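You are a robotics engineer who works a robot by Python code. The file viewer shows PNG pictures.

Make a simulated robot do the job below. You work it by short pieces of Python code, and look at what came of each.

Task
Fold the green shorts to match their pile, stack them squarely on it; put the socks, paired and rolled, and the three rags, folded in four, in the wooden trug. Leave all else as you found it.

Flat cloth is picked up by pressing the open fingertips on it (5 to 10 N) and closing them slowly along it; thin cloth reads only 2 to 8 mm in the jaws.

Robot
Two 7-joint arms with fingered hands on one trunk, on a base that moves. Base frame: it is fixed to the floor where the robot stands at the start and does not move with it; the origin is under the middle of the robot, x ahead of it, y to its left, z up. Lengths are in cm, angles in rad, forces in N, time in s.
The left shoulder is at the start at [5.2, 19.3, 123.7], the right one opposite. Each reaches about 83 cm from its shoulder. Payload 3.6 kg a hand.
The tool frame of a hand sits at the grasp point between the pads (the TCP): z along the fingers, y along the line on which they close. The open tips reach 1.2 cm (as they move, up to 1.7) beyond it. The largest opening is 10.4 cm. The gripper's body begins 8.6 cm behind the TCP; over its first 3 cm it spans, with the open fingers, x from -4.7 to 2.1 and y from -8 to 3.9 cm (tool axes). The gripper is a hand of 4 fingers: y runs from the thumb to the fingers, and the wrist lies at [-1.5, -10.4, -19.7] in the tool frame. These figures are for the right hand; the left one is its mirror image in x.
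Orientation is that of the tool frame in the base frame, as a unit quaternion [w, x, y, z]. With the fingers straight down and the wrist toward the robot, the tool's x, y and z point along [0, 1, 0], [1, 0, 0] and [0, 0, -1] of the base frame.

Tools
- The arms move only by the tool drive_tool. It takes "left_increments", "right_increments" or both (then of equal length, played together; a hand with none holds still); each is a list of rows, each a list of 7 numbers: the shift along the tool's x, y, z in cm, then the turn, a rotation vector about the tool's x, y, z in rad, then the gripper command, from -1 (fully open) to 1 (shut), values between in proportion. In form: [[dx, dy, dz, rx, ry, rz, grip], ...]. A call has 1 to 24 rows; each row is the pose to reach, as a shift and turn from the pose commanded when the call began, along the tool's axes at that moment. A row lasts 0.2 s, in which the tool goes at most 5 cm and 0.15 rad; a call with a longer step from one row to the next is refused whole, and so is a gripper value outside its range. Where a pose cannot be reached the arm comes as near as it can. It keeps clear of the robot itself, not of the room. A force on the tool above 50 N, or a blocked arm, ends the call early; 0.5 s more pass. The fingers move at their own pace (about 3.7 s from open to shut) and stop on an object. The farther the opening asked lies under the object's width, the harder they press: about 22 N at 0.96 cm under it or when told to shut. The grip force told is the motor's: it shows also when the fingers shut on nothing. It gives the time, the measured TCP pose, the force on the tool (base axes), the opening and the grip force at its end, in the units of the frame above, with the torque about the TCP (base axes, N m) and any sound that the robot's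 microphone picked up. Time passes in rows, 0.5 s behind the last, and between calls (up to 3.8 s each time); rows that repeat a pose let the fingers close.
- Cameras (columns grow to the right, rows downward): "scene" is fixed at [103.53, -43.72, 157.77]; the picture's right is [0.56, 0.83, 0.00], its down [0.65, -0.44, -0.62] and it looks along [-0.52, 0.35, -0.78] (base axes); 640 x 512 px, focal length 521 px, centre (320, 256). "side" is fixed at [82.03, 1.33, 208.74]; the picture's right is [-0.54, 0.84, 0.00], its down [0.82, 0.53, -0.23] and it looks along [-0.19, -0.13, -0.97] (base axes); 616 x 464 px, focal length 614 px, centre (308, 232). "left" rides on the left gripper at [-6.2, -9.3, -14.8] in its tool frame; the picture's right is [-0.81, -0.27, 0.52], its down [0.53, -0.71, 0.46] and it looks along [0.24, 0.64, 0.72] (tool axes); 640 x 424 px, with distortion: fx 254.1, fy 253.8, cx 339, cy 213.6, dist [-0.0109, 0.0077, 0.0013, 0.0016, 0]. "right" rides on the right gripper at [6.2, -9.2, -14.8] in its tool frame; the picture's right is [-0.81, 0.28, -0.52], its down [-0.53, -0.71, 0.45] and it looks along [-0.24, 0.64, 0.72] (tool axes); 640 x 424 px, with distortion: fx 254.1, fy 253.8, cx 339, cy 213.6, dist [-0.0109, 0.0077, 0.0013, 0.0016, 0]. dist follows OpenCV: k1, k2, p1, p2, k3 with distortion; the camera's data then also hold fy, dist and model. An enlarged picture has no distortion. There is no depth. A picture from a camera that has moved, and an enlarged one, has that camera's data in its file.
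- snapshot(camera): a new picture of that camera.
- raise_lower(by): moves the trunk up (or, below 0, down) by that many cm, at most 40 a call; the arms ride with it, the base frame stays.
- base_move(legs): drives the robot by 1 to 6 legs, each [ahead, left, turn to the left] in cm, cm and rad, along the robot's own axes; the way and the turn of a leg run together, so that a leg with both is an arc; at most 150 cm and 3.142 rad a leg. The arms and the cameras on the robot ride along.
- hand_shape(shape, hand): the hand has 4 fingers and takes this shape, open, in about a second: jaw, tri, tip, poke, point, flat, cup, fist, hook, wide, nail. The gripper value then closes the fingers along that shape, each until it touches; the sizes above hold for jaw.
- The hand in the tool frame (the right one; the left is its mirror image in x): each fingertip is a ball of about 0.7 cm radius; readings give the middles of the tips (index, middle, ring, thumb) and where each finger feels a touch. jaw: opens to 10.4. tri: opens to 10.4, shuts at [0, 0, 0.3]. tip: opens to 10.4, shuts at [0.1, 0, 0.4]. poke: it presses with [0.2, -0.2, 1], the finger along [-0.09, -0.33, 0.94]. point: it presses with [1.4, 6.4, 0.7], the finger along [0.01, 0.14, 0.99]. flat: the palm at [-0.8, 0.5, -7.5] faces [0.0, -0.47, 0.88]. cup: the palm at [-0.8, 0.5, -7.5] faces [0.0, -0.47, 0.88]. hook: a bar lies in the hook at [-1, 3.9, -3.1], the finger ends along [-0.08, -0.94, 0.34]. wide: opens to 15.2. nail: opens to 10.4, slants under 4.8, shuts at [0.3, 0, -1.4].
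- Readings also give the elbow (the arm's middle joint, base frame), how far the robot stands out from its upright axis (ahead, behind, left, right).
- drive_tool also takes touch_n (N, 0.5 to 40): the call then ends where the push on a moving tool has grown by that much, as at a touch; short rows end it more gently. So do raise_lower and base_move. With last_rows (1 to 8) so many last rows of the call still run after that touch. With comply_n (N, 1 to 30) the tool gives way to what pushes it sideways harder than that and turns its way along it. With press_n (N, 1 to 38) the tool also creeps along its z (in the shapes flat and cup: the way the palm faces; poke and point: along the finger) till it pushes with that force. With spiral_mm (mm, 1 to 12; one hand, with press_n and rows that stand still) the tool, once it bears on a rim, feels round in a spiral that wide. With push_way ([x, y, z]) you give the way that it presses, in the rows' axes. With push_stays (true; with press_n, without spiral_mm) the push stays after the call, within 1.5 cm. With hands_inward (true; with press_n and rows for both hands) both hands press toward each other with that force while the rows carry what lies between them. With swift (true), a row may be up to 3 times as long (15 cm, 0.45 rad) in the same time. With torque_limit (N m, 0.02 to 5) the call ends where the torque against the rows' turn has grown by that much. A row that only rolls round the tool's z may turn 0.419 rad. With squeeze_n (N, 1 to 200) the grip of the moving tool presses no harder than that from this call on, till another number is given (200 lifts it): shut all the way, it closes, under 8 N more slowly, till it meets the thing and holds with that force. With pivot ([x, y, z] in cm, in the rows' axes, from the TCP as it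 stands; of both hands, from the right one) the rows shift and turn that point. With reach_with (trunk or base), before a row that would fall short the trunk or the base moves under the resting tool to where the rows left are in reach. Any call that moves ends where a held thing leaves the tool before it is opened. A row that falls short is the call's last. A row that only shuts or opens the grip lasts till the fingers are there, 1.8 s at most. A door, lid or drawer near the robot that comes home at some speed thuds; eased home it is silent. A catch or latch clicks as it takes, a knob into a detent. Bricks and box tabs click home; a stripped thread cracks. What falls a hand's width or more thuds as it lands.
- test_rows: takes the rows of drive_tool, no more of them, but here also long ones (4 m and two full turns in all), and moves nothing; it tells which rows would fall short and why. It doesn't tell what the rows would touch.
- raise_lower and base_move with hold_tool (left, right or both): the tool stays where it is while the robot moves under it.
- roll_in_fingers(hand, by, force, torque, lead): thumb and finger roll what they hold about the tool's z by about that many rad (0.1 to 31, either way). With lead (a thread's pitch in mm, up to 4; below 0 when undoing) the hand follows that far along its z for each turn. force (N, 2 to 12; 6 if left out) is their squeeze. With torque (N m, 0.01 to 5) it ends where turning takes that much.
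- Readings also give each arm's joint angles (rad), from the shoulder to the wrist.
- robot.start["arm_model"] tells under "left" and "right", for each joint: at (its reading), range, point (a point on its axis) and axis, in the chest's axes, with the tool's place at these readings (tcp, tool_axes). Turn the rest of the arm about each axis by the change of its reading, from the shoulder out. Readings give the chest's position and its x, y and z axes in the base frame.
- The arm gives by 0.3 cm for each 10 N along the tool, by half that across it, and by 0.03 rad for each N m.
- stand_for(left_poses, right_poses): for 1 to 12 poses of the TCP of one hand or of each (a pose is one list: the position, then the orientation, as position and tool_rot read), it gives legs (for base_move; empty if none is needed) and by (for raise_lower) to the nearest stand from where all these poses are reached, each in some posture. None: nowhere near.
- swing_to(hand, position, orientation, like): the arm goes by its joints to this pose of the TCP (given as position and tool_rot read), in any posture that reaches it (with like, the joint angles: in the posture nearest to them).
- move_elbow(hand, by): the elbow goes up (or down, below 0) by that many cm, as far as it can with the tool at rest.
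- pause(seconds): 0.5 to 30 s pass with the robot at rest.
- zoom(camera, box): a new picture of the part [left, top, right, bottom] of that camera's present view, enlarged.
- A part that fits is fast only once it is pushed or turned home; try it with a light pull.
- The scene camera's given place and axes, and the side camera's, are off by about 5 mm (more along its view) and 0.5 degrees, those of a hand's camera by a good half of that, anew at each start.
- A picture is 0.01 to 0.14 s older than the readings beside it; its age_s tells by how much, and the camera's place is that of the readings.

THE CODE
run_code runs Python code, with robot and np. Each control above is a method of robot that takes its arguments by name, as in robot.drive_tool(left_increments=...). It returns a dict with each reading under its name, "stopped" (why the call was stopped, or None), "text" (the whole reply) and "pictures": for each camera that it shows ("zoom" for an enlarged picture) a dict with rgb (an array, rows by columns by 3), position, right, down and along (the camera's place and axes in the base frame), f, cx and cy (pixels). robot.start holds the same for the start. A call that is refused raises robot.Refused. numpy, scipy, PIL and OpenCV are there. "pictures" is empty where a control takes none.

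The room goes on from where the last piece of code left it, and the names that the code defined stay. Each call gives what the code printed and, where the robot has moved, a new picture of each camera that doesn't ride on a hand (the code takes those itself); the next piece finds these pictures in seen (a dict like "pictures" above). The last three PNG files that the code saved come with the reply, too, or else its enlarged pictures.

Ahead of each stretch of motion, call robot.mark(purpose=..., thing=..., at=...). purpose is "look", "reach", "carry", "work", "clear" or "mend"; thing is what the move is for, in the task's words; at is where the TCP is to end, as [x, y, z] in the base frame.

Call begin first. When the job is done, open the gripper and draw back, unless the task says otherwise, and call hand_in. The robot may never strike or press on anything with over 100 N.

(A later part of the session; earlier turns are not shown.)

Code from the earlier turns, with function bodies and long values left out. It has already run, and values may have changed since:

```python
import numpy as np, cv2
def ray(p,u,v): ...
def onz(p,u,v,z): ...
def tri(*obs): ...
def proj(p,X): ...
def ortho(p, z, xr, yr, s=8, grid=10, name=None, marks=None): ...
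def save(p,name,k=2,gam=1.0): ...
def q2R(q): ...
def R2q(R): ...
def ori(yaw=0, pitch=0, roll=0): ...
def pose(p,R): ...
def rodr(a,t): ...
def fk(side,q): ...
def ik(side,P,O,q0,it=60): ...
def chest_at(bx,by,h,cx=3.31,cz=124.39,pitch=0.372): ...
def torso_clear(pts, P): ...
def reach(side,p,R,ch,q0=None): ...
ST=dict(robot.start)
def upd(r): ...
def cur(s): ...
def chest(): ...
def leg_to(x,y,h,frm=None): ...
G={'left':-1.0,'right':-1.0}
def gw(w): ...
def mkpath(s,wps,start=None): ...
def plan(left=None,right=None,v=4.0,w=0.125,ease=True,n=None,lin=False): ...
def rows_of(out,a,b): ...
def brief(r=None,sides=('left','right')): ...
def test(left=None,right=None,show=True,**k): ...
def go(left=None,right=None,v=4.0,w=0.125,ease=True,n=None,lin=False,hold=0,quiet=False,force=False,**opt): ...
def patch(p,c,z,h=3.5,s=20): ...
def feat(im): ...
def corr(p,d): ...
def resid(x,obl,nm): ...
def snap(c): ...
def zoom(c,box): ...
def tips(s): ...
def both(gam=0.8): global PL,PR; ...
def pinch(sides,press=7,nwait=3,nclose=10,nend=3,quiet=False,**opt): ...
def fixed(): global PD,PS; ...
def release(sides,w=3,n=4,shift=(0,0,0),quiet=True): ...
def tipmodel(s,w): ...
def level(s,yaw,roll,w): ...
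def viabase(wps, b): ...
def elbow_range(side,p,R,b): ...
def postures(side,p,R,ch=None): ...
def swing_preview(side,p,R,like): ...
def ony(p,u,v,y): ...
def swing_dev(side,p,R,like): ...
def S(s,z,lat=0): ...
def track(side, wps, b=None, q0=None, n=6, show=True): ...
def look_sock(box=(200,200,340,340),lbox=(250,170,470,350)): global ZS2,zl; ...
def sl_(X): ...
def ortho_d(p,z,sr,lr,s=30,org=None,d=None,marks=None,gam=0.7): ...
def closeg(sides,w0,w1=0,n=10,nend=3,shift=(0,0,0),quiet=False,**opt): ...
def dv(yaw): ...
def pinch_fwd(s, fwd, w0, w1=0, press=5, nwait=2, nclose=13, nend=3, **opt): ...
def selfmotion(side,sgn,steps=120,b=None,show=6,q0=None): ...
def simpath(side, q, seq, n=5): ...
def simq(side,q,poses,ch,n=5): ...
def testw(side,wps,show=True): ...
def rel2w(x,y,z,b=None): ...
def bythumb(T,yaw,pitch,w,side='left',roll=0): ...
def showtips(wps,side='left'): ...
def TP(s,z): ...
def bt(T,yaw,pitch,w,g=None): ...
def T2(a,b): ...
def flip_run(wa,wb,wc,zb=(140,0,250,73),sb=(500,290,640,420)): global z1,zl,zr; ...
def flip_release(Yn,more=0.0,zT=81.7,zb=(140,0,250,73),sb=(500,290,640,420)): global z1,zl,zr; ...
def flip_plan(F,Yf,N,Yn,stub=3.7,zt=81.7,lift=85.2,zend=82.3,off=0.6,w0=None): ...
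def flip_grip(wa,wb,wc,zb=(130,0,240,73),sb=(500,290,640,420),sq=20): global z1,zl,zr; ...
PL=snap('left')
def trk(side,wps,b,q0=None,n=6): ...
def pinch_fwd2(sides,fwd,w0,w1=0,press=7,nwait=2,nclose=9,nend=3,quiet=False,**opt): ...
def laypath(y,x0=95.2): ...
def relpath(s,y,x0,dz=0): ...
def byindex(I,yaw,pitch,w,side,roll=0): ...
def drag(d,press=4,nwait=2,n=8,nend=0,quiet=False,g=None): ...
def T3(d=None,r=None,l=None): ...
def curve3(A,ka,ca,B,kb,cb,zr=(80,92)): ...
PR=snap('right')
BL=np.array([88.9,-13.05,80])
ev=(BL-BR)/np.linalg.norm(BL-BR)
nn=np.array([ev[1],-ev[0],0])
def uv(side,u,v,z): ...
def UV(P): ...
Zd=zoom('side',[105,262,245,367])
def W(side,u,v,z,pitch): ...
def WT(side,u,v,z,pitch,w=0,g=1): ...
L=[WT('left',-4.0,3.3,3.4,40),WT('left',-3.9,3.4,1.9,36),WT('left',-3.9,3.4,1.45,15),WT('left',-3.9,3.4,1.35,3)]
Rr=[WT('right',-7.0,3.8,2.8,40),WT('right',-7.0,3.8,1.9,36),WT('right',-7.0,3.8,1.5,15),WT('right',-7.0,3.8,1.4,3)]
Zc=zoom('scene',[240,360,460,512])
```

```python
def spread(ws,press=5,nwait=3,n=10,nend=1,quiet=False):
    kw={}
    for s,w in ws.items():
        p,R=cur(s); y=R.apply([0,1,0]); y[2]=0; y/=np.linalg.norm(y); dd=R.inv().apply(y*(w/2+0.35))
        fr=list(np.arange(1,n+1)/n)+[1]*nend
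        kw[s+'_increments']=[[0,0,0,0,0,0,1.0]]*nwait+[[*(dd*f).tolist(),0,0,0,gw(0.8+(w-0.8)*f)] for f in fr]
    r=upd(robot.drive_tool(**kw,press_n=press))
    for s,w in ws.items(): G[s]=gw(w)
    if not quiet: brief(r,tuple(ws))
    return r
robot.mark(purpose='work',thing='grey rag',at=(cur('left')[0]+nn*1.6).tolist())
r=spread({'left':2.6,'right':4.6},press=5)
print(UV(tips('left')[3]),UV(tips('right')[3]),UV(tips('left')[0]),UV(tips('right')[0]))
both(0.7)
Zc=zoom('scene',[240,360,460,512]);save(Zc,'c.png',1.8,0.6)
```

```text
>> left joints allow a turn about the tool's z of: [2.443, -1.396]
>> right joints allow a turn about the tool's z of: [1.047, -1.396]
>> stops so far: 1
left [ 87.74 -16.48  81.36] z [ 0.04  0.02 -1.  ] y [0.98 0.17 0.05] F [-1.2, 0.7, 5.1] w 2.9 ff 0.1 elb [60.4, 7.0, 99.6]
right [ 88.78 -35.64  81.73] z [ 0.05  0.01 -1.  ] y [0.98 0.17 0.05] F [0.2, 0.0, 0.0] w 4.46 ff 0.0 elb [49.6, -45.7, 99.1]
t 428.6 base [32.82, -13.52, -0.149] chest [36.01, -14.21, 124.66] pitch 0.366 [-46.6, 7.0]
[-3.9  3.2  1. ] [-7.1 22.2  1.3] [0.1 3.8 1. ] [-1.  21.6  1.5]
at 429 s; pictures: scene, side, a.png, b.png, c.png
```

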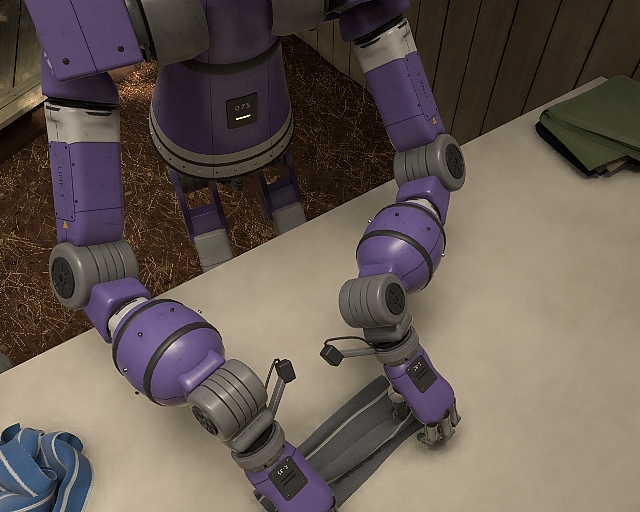

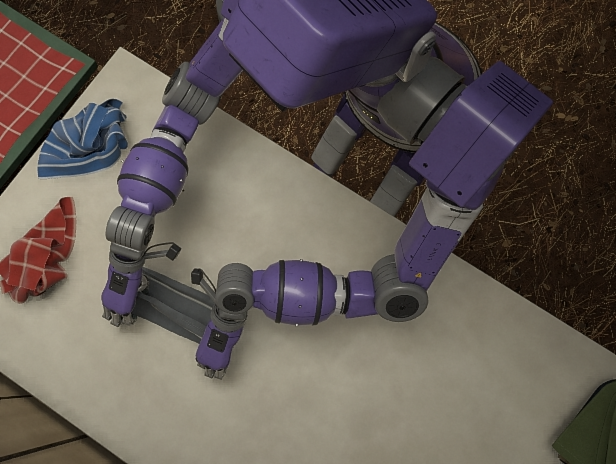

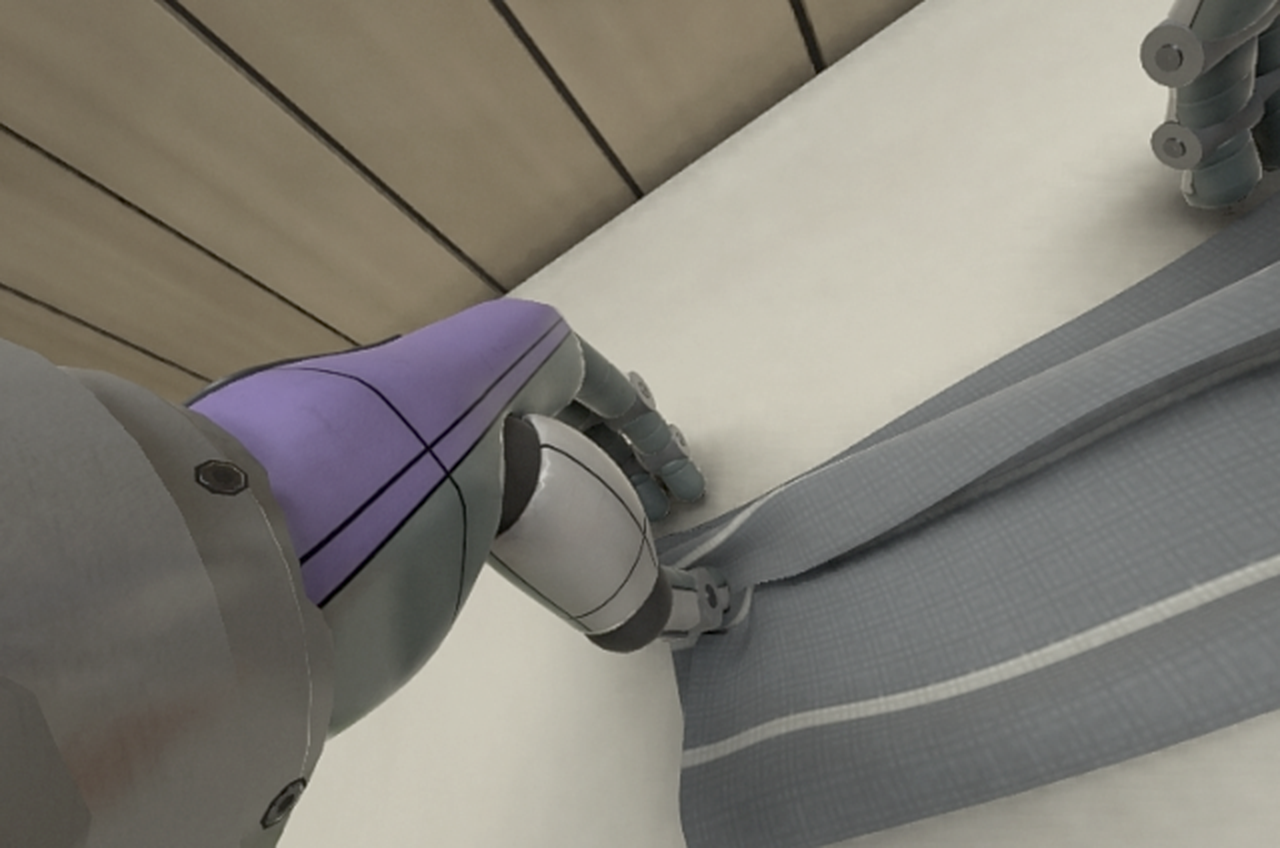

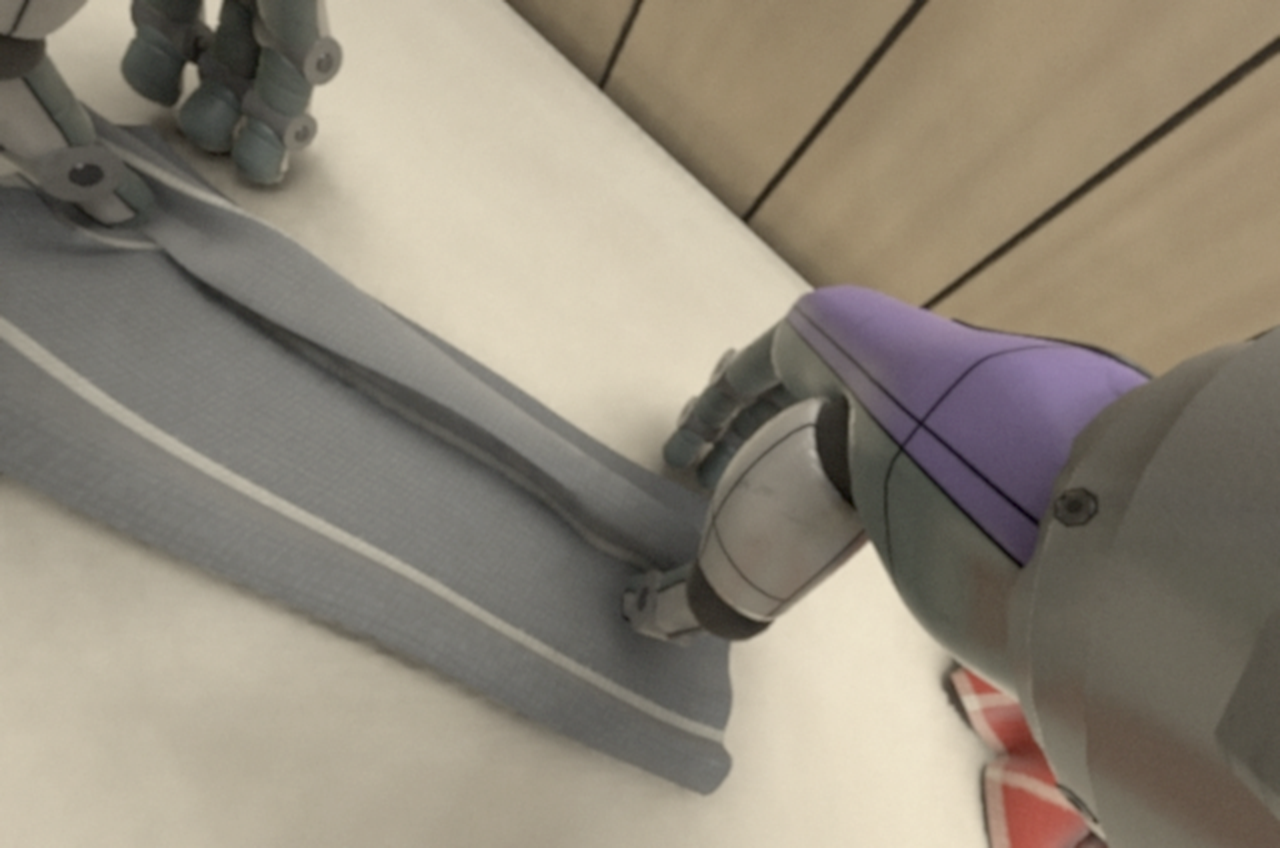

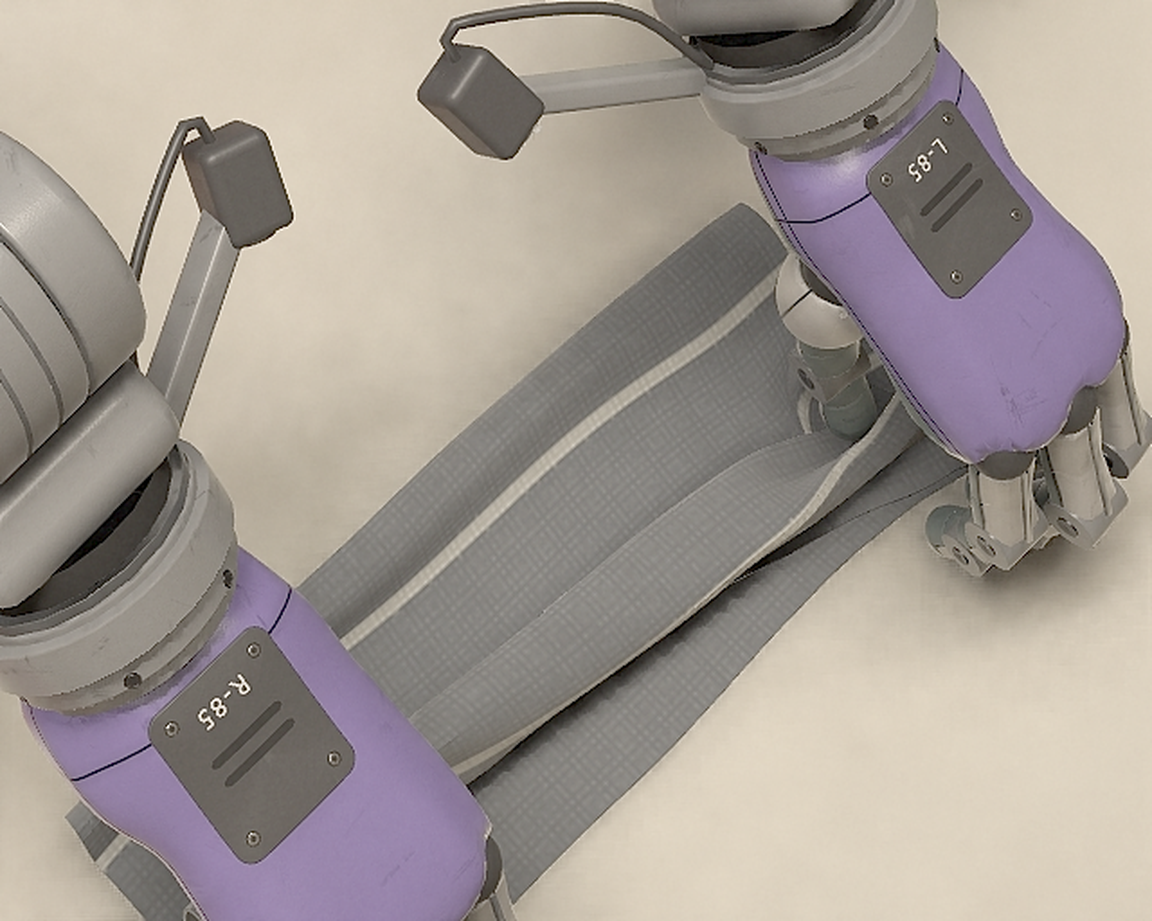

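```python
pl,Rl=cur('left'); pr,Rr_=cur('right')
robot.mark(purpose='clear',thing='grey rag',at=(pl+[-4,0,6]).tolist())
r=go(left=[(pl+[-0.3,0,2.5],Rl,gw(3.5)),(pl+[-5,0,6],ori(8,14),gw(4))],right=[(pr+[-0.3,0,2.5],Rr_,G['right']),(pr+[-6,-1,5.6],ori(8,14),gw(4))],v=2.2,quiet=True)
both(0.7)
Zc=zoom('scene',[250,370,450,512]);save(Zc,'c.png',1.8,0.6)
Zd=zoom('side',[105,262,245,367]); save(Zd,'a.png',1.8,0.55)
```

```text
at 430 s; pictures: scene, side, b.png, c.png, a.png
```

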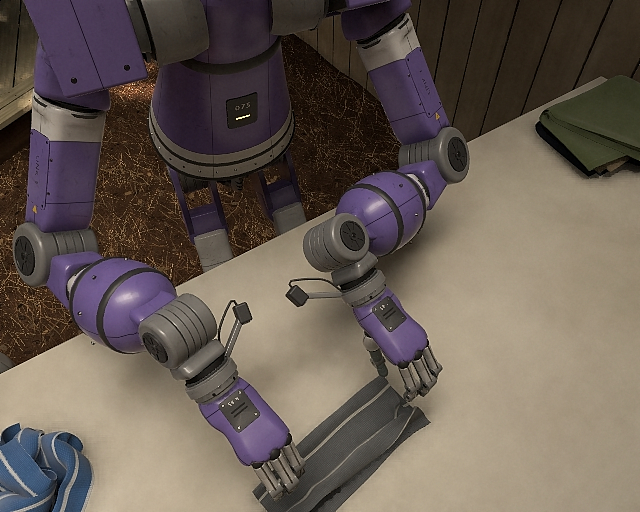

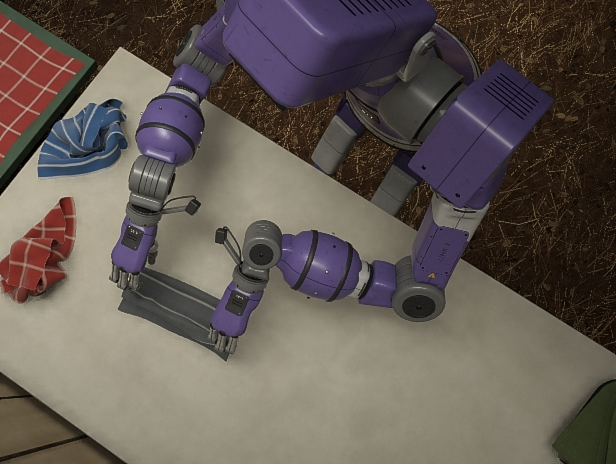

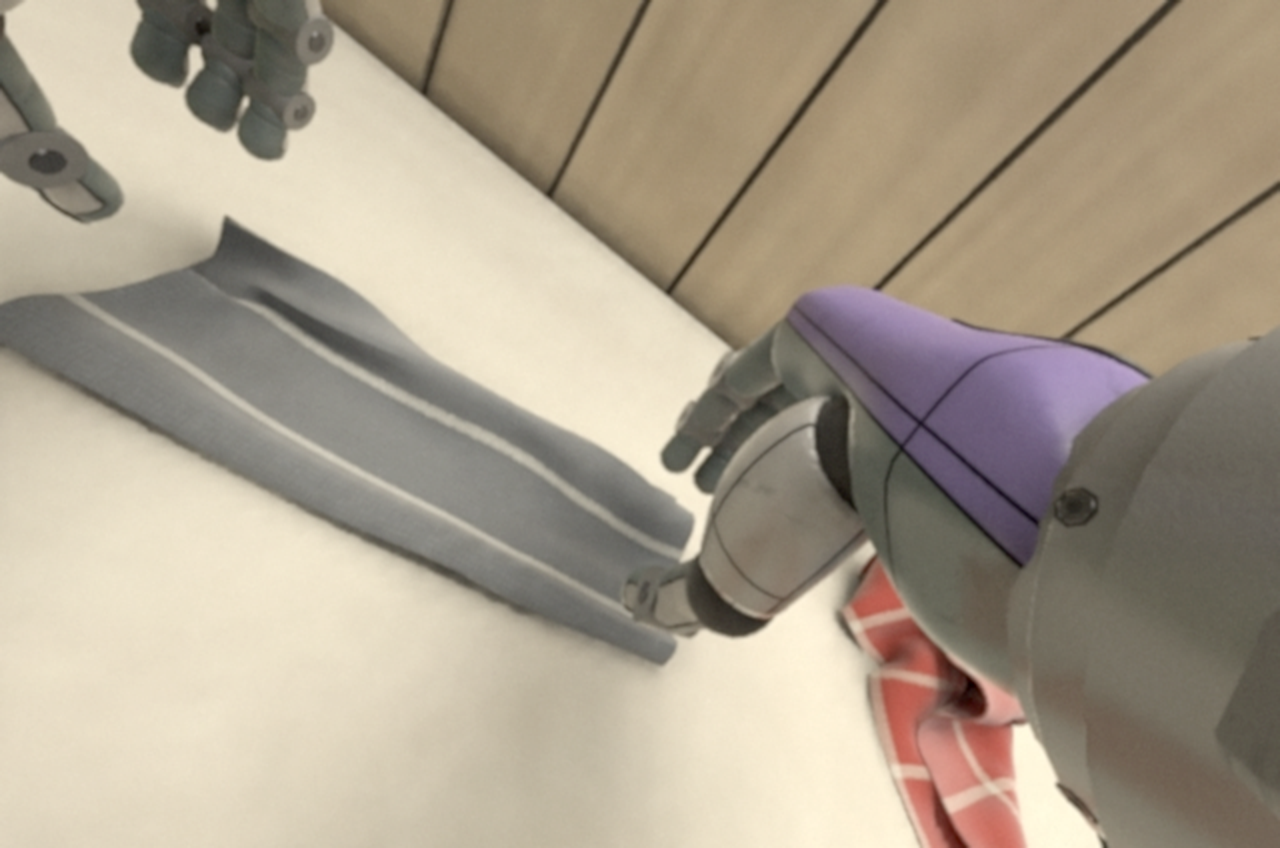

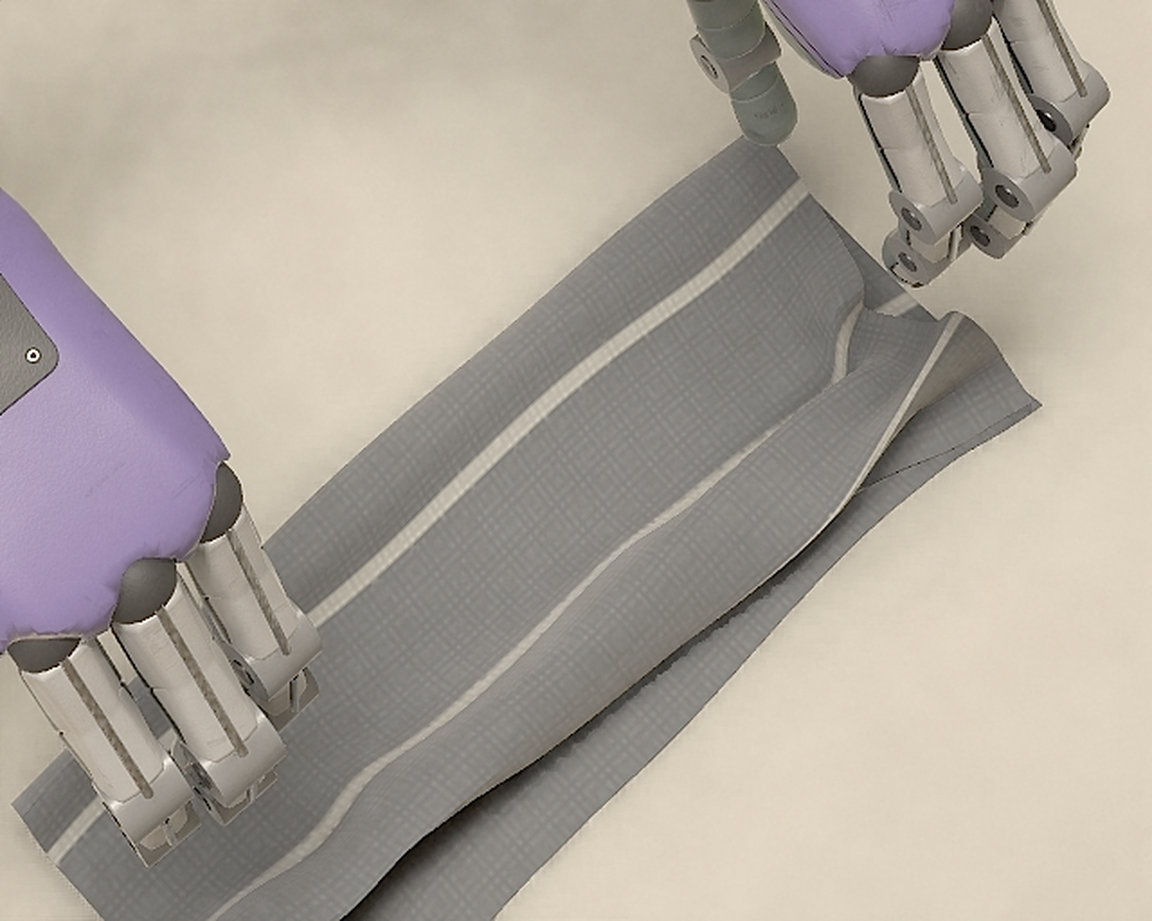

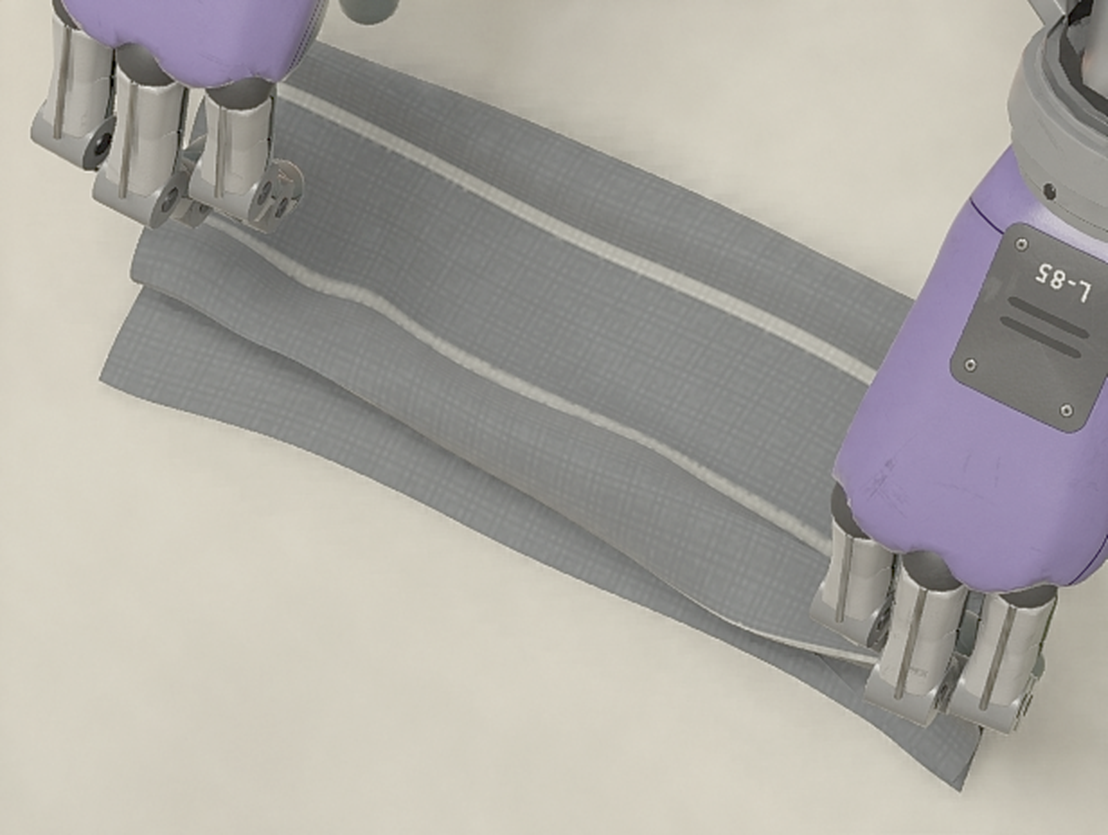

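```python
def curveUV(A,ka,ca,B,kb,cb,zr=(80,86)):
    cb=np.array(cb,float)/kb; t=np.linspace(0,len(cb)-1,300); c=np.c_[np.interp(t,range(len(cb)),cb[:,0]),np.interp(t,range(len(cb)),cb[:,1])]
    for u,v in ca:
        zs=np.arange(*zr,0.05); P=np.array([onz(A,u/ka,v/ka,z) for z in zs]); uu,vv,_=proj(B,P)
        D=np.hypot(uu[:,None]-c[:,0],vv[:,None]-c[:,1]).min(1); i=D.argmin(); print(UV(P[i]),round(D[i],1))
print('nose, side cam z=81.3'); 
for u,v in [(135,280),(200,310),(300,362),(450,445),(600,538),(740,625),(870,660)]: print(UV(onz(Zd,u/1.8,v/1.8,81.3)))
print('nose, scene z=81.3')
for u,v in [(345,915),(450,820),(600,712),(750,598),(850,500),(900,415),(958,315)]: print(UV(onz(Zc,u/1.8,v/1.8,81.3)),UV(onz(Zc,u/1.8,v/1.8,82.3)))
print('crest, right cam')
for u,v in [(228,216),(290,258),(360,295),(430,355),(500,397),(570,432),(690,515)]: print([UV(onz(PR,u/2,v/2,z)) for z in (81.5,82.0,82.5)])
print('s4'); curveUV(Zd,1.8,[(230,228),(300,270),(360,295),(450,355),(600,420),(720,480),(820,545)],PR,2,[(190,270),(250,303),(330,358),(420,408),(500,445),(580,492),(680,555)])
print('bottom corners',UV(onz(Zd,100/1.8,380/1.8,80.1)),UV(onz(Zd,962/1.8,792/1.8,80.1)))
print('fold',[UV(onz(Zd,u/1.8,v/1.8,80.6)) for u,v in [(320,42),(500,112),(700,198),(910,298)]],UV(onz(Zc,745/1.8,135/1.8,80.6)),UV(onz(Zc,12/1.8,803/1.8,80.6)))
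```

```text
nose, side cam z=81.3
[-3.7 25.6  1.3]
[-3.7 23.7  1.3]
[-3.5 20.7  1.3]
[-3.1 16.2  1.3]
[-2.5 11.5  1.3]
[-1.9  7.3  1.3]
[-2.4  3.8  1.3]
nose, scene z=81.3
[-3.8 22.3  1.3] [-3.6 22.4  2.3]
[-3.6 19.1  1.3] [-3.4 19.2  2.3]
[-2.8 14.7  1.3] [-2.6 15.   2.3]
[-2.1 10.1  1.3] [-1.9 10.4  2.3]
[-1.9  6.4  1.3] [-1.8  6.8  2.3]
[-2.5  3.8  1.3] [-2.3  4.2  2.3]
[-3.1  0.7  1.3] [-3.   1.1  2.3]
crest, right cam
[array([-1.4,  0.3,  1.5]), array([-2. ,  0.7,  2. ]), array([-2.6,  1.1,  2.5])]
[array([-1.7,  3.2,  1.5]), array([-2.3,  3.6,  2. ]), array([-2.9,  3.9,  2.5])]
[array([-1.5,  6.4,  1.5]), array([-2.1,  6.6,  2. ]), array([-2.6,  6.9,  2.5])]
[array([-2.6, 10.6,  1.5]), array([-3.2, 10.7,  2. ]), array([-3.8, 10.9,  2.5])]
[array([-2.7, 14.4,  1.5]), array([-3.3, 14.4,  2. ]), array([-3.8, 14.4,  2.5])]
[array([-2.3, 18.3,  1.5]), array([-2.9, 18.2,  2. ]), array([-3.5, 18.1,  2.5])]
[array([-3.2, 26.2,  1.5]), array([-3.8, 26. ,  2. ]), array([-4.3, 25.7,  2.5])]
s4
[-5.9 23.9  1.4] 0.3
[-5.7 21.8  1.3] 0.3
[-5.7 20.   1.4] 0.5
[-5.2 17.3  1. ] 0.3
[-5.2 13.   0.8] 0.3
[-5.1  9.5  0.5] 0.2
[-4.6  6.4  0.1] 0.3
bottom corners [-1.  25.7  0.1] [-0.3  0.4  0.1]
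fold [array([-11.3,  24.2,   0.6]), array([-11.5,  19. ,   0.6]), array([-11.5,  13.1,   0.6]), array([-11.3,   6.9,   0.6])] [-10.7   0.6   0.6] [-11.3  26.3   0.6]
at 430 s; pictures: none, as the robot has not moved
```

```python
w=4.1; g=gw(w)
def WP(side,u,v,z,yaw,pitch,g): return (uv(side,u,v,z),ori(yaw,pitch),g)
L=[WP('left',-8.6,3.6,4.0,9,4,g),WP('left',-8.6,3.6,1.85,9,0.5,g)]
Rr=[WP('right',-9.0,3.2,4.0,10,4,g),WP('right',-9.0,3.2,1.85,10,0.5,g)]
robot.mark(purpose='mend',thing='grey rag',at=L[-1][0].tolist())
r=go(left=L,right=Rr,v=1.6,quiet=True); print([UV(t) for t in tips('left')],[UV(t) for t in tips('right')],ST['left_wrist_force'],ST['right_wrist_force'])
r=pinch(('left','right'),press=9,nwait=4,nclose=10,nend=3); print([UV(t) for t in tips('left')],[UV(t) for t in tips('right')])
both(0.7)
Zc=zoom('scene',[250,370,450,512]);save(Zc,'c.png',1.8,0.6)
```

```text
[array([-5.9,  4.3,  1.4]), array([-5.8,  2.6,  1.4]), array([-5.9,  0.8,  1.8]), array([-11.4,   3.5,   1.5])] [array([-6.3, 22.3,  1.4]), array([-6.3, 24. ,  1.4]), array([-6.2, 25.6,  1.8]), array([-11.8,  22.8,   1.5])] [0.2, 0.5, 0.7] [0.3, -0.1, 0.0]
>> left_mean force: [0.92, 1.1, 7.99]
>> right_mean force: [1.5, 0.0, 8.0]
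>> left joints allow a turn about the tool's z of: [3.142, -1.396]
>> right joints allow a turn about the tool's z of: [1.047, -1.745]
>> stops so far: 1
left [ 81.17 -18.08  81.21] z [ 0.02 -0.   -1.  ] y [0.99 0.16 0.02] F [1.3, 0.5, 9.2] w 0.67 ff 22.4 elb [57.5, 7.4, 97.6]
right [ 84.12 -36.93  81.3 ] z [ 0.02  0.   -1.  ] y [0.99 0.17 0.02] F [0.9, 0.7, 8.8] w 0.88 ff 21.9 elb [46.0, -47.8, 98.4]
t 435.8 base [32.82, -13.51, -0.149] chest [35.92, -14.13, 124.71] pitch 0.364 [-46.6, 7.0]
[array([-7.5,  4.3,  0.8]), array([-7.7,  2.5,  1. ]), array([-7.9,  0.9,  1.2]), array([-8.9,  4. ,  1.2])] [array([-7.7, 22.3,  1. ]), array([-7.7, 23.8,  1.1]), array([-8.2, 25.5,  1.2]), array([-9.2, 22.7,  1.3])]
at 436 s; pictures: scene, side, a.png, b.png, c.png
```

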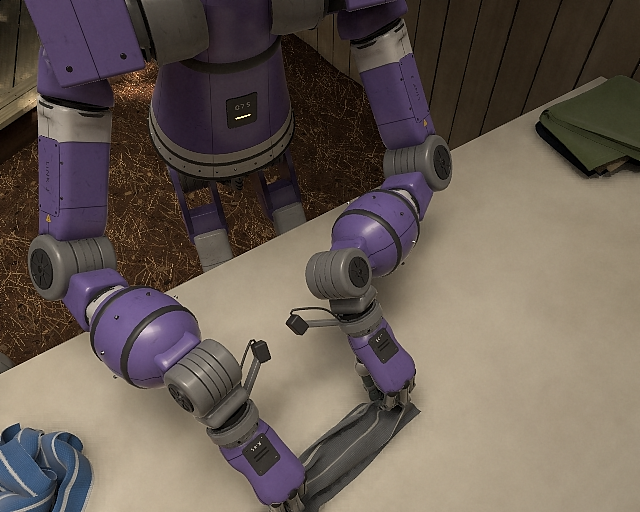

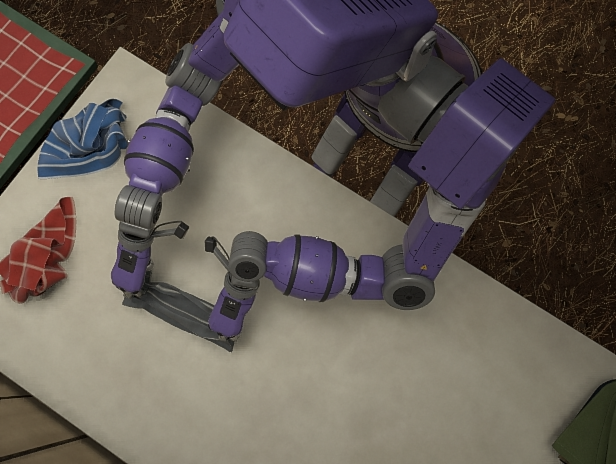

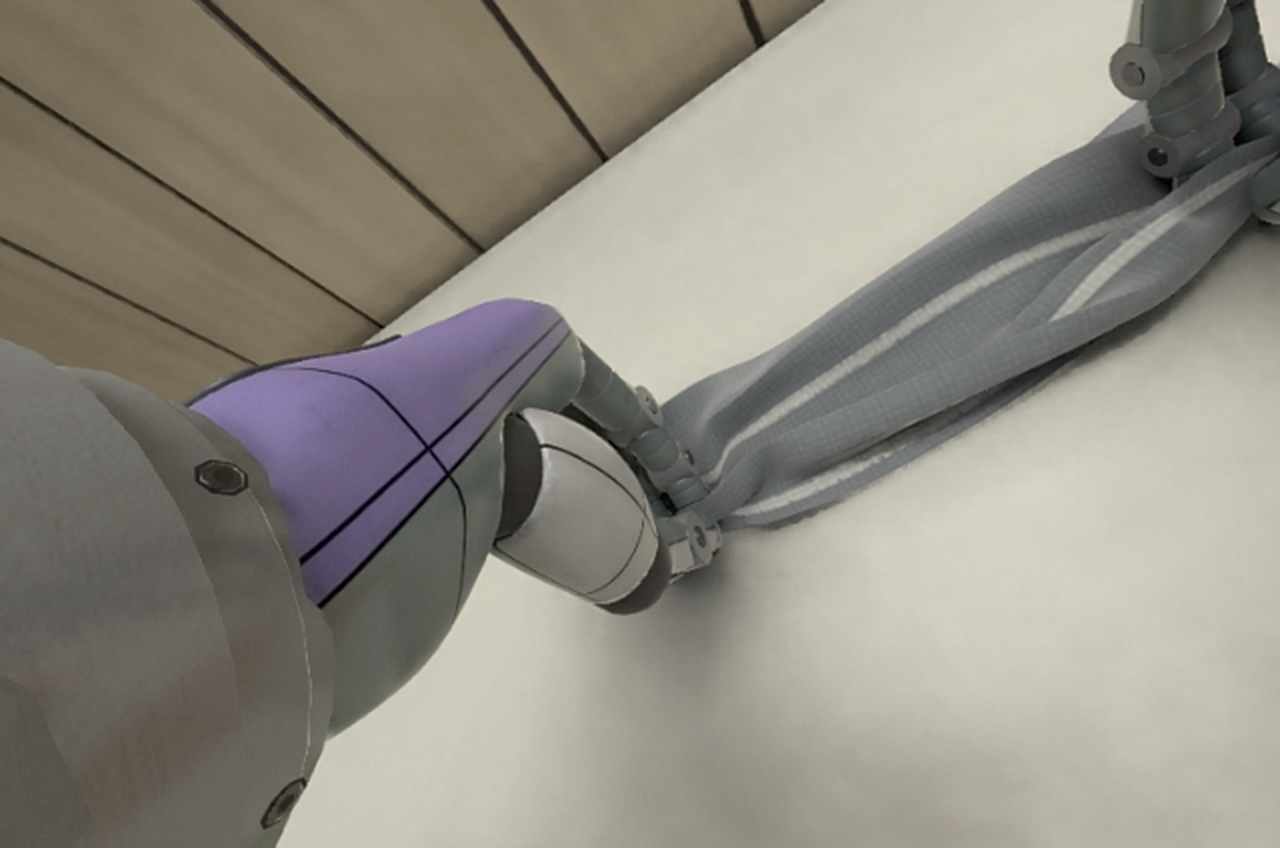

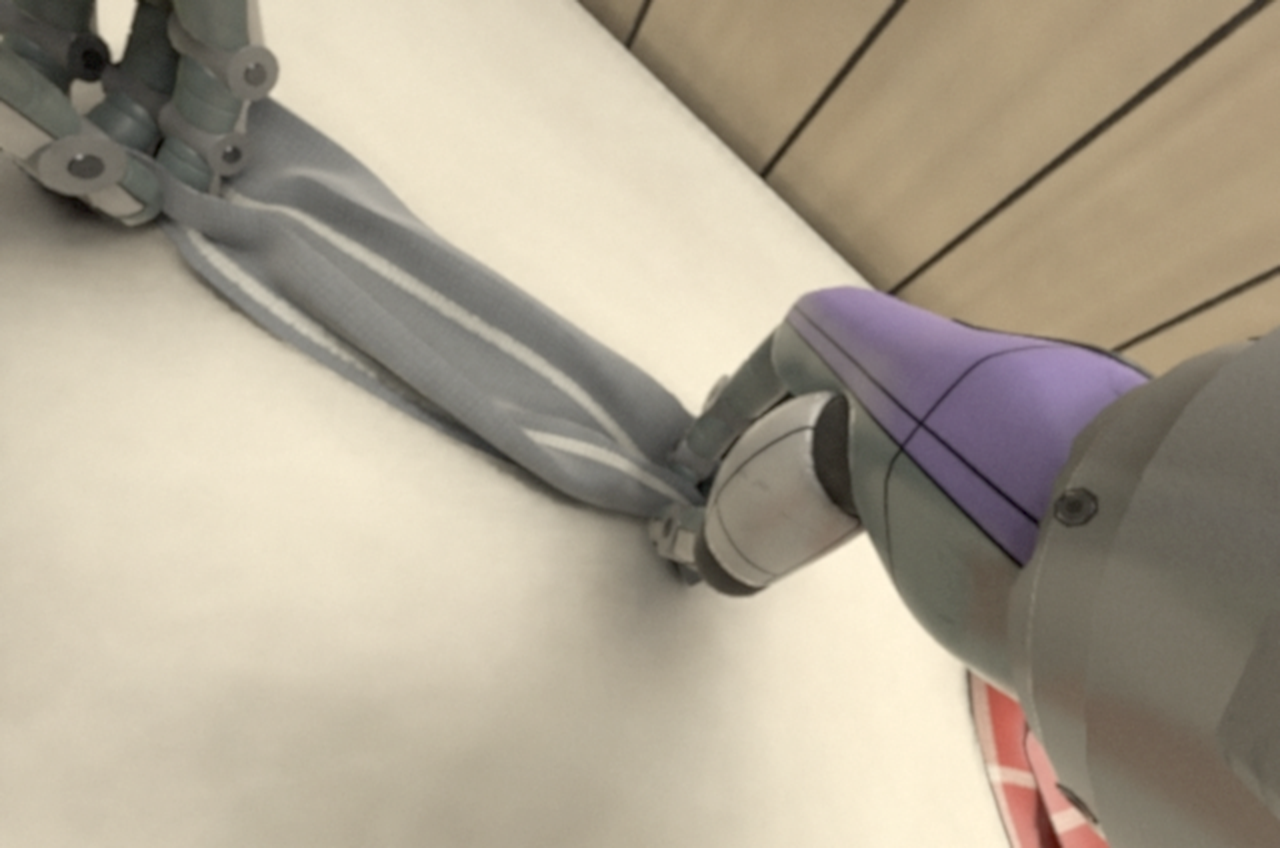

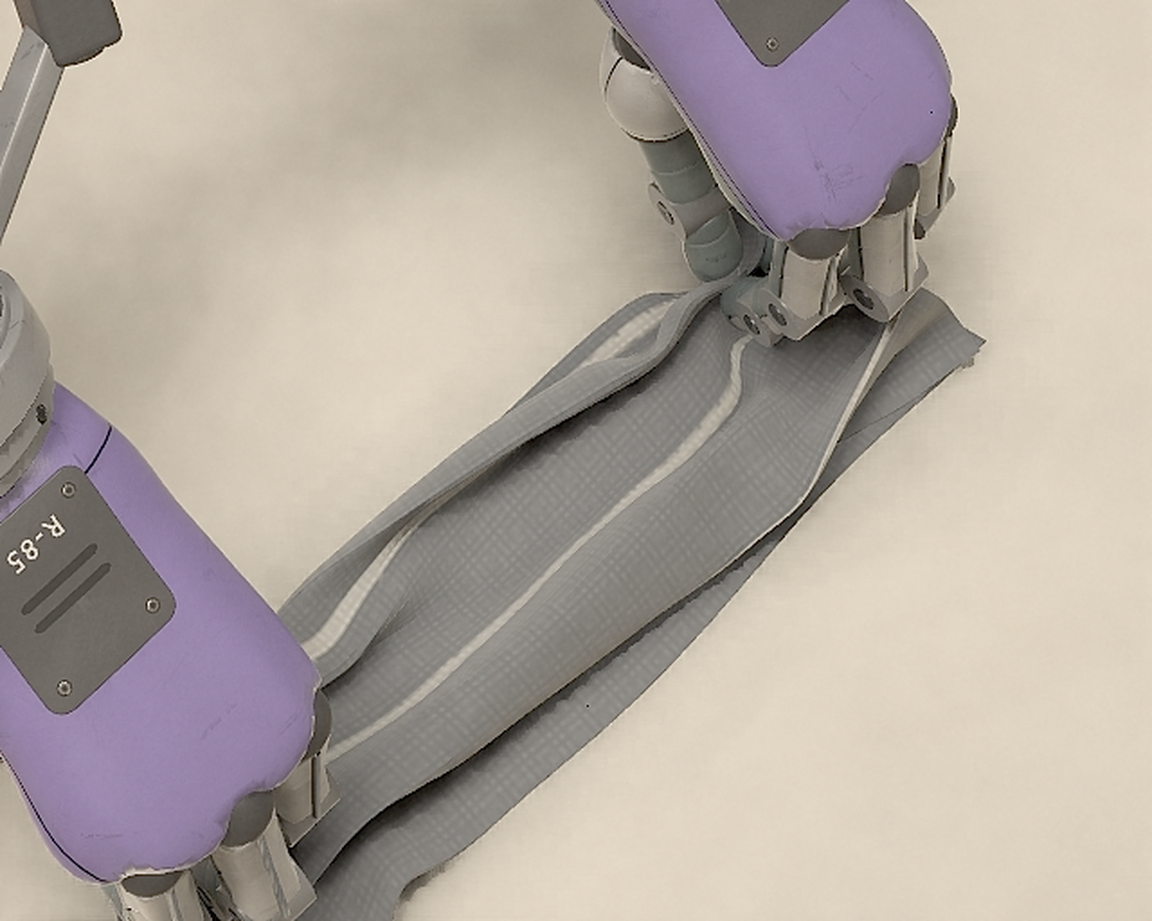

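```python
pl,Rl=cur('left'); pr,Rr_=cur('right')
d=np.array([8.5,3.0,14.0])
L=[(pl+[0.8,0.1,3],Rl,1),(pl+d+[0,-0.1,0],ori(10,0),1)]
Rr=[(pr+[0.8,0.2,3],Rr_,1),(pr+d+[0,0.1,0],ori(10,0),1)]
robot.mark(purpose='mend',thing='grey rag',at=L[-1][0].tolist())
r=go(left=L,right=Rr,v=1.9)
both(0.7)
Zc=zoom('scene',[300,390,480,512]);save(Zc,'c.png',1.6,0.6)
```

```text
>> left joints allow a turn about the tool's z of: [2.443, -0.524]
>> right joints allow a turn about the tool's z of: [1.047, -1.222]
>> stops so far: 1
left [ 89.68 -15.3   94.6 ] z [-0.  0. -1.] y [ 0.99  0.17 -0.  ] F [-0.2, 0.3, 0.3] w 0.18 ff 21.8 elb [64.3, 6.6, 103.3]
right [ 92.59 -33.99  94.65] z [-0.01  0.   -1.  ] y [ 0.99  0.17 -0.01] F [0.3, -0.1, -0.4] w 0.7 ff 22.1 elb [56.7, -44.9, 104.4]
t 439.2 base [32.82, -13.52, -0.149] chest [36.06, -14.21, 124.65] pitch 0.366 [-46.6, 7.0]
at 439 s; pictures: scene, side, a.png, b.png, c.png
```

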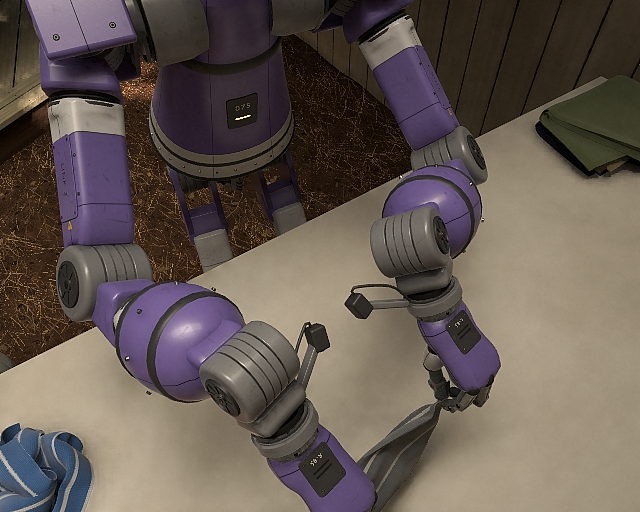

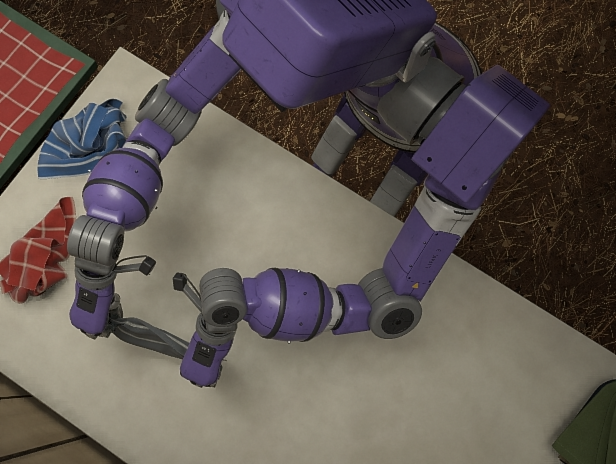

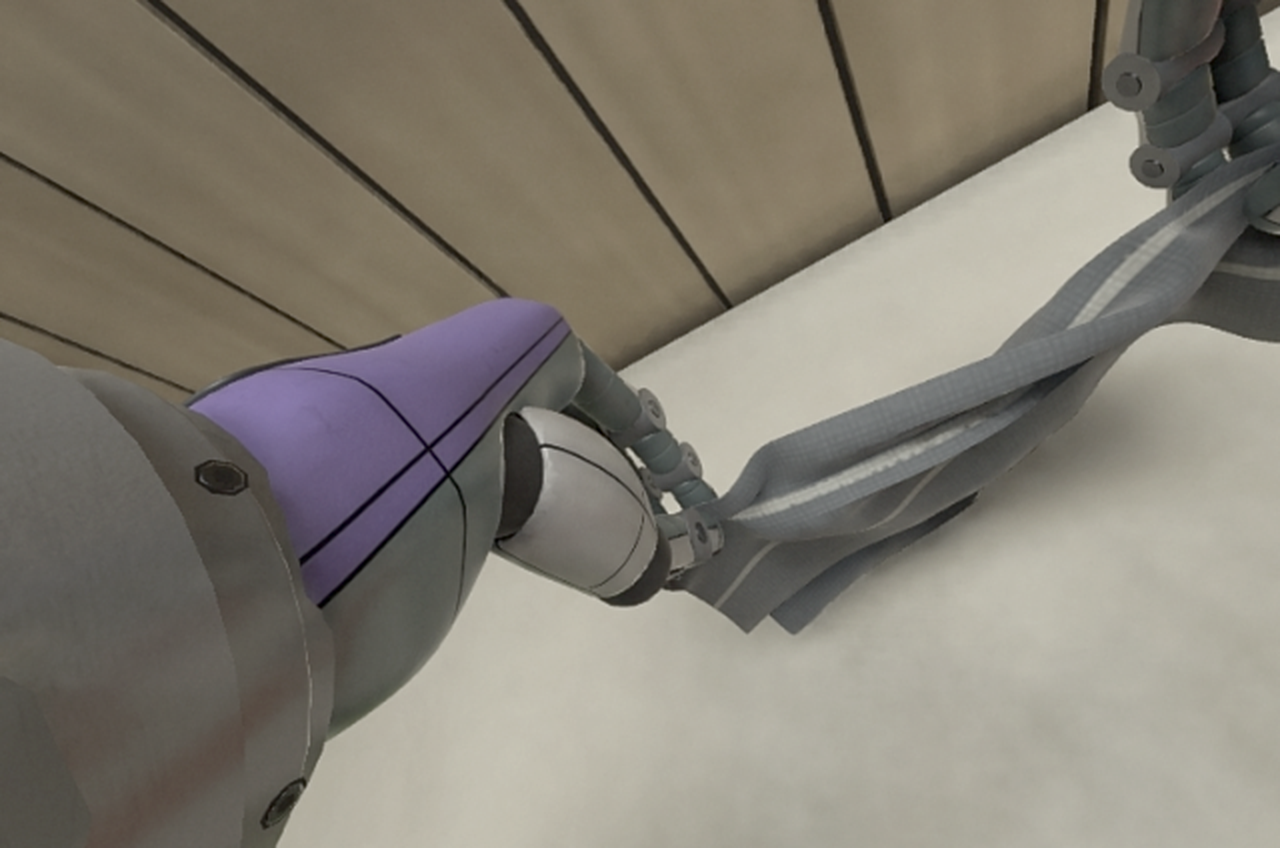

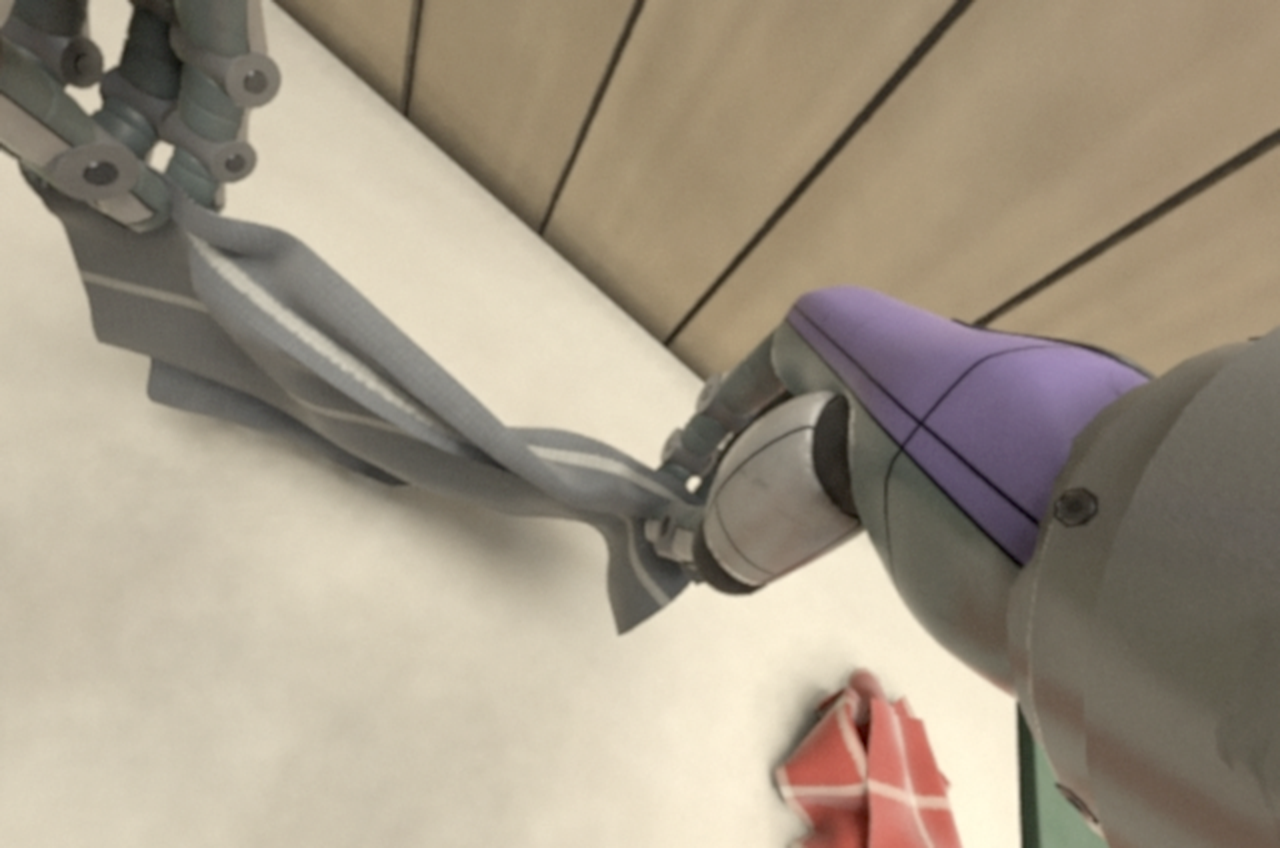

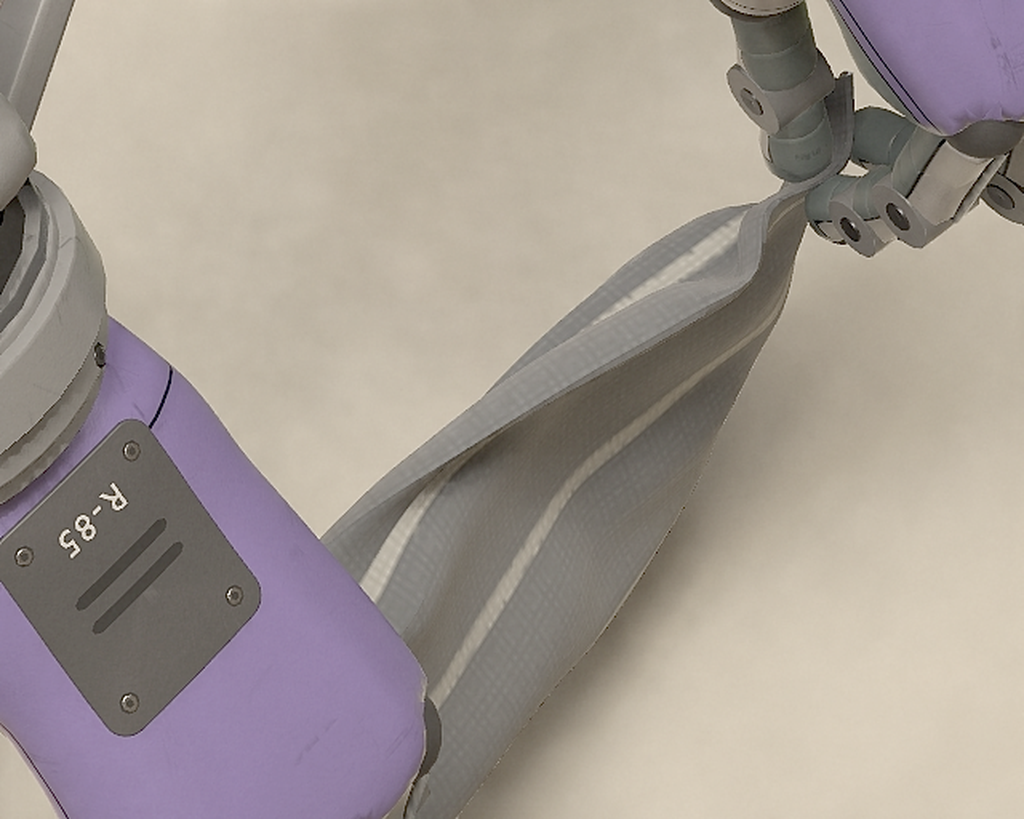

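```python
pl,Rl=cur('left'); pr,Rr_=cur('right')
r=go(left=[(pl+[0.8,0.3,3.6],ori(10,6),1)],right=[(pr+[0.8,0.1,3.6],ori(10,6),1)],n=4)
both(0.7)
Za=zoom('left',[330,120,640,330]);save(Za,'a.png',1.8,0.55)
Zb=zoom('right',[0,90,360,330]);save(Zb,'b.png',1.8,0.55)
Zc=zoom('scene',[320,390,480,512]);save(Zc,'c.png',1.6,0.6)
```

```text
>> left joints allow a turn about the tool's z of: [2.793, -1.047]
>> right joints allow a turn about the tool's z of: [1.047, -1.396]
>> stops so far: 1
left [ 90.41 -15.01  98.16] z [ 0.1   0.02 -1.  ] y [0.98 0.18 0.1 ] F [0.3, 0.4, -0.1] w 0.18 ff 21.7 elb [65.0, 6.8, 104.1]
right [ 93.47 -33.86  98.25] z [ 0.1   0.02 -0.99] y [0.98 0.18 0.1 ] F [0.3, 0.2, -0.4] w 0.52 ff 21.7 elb [56.5, -45.5, 104.5]
t 440.6 base [32.82, -13.52, -0.149] chest [36.06, -14.21, 124.65] pitch 0.366 [-46.6, 7.0]
at 442 s; pictures: scene, side, a.png, b.png, c.png
```

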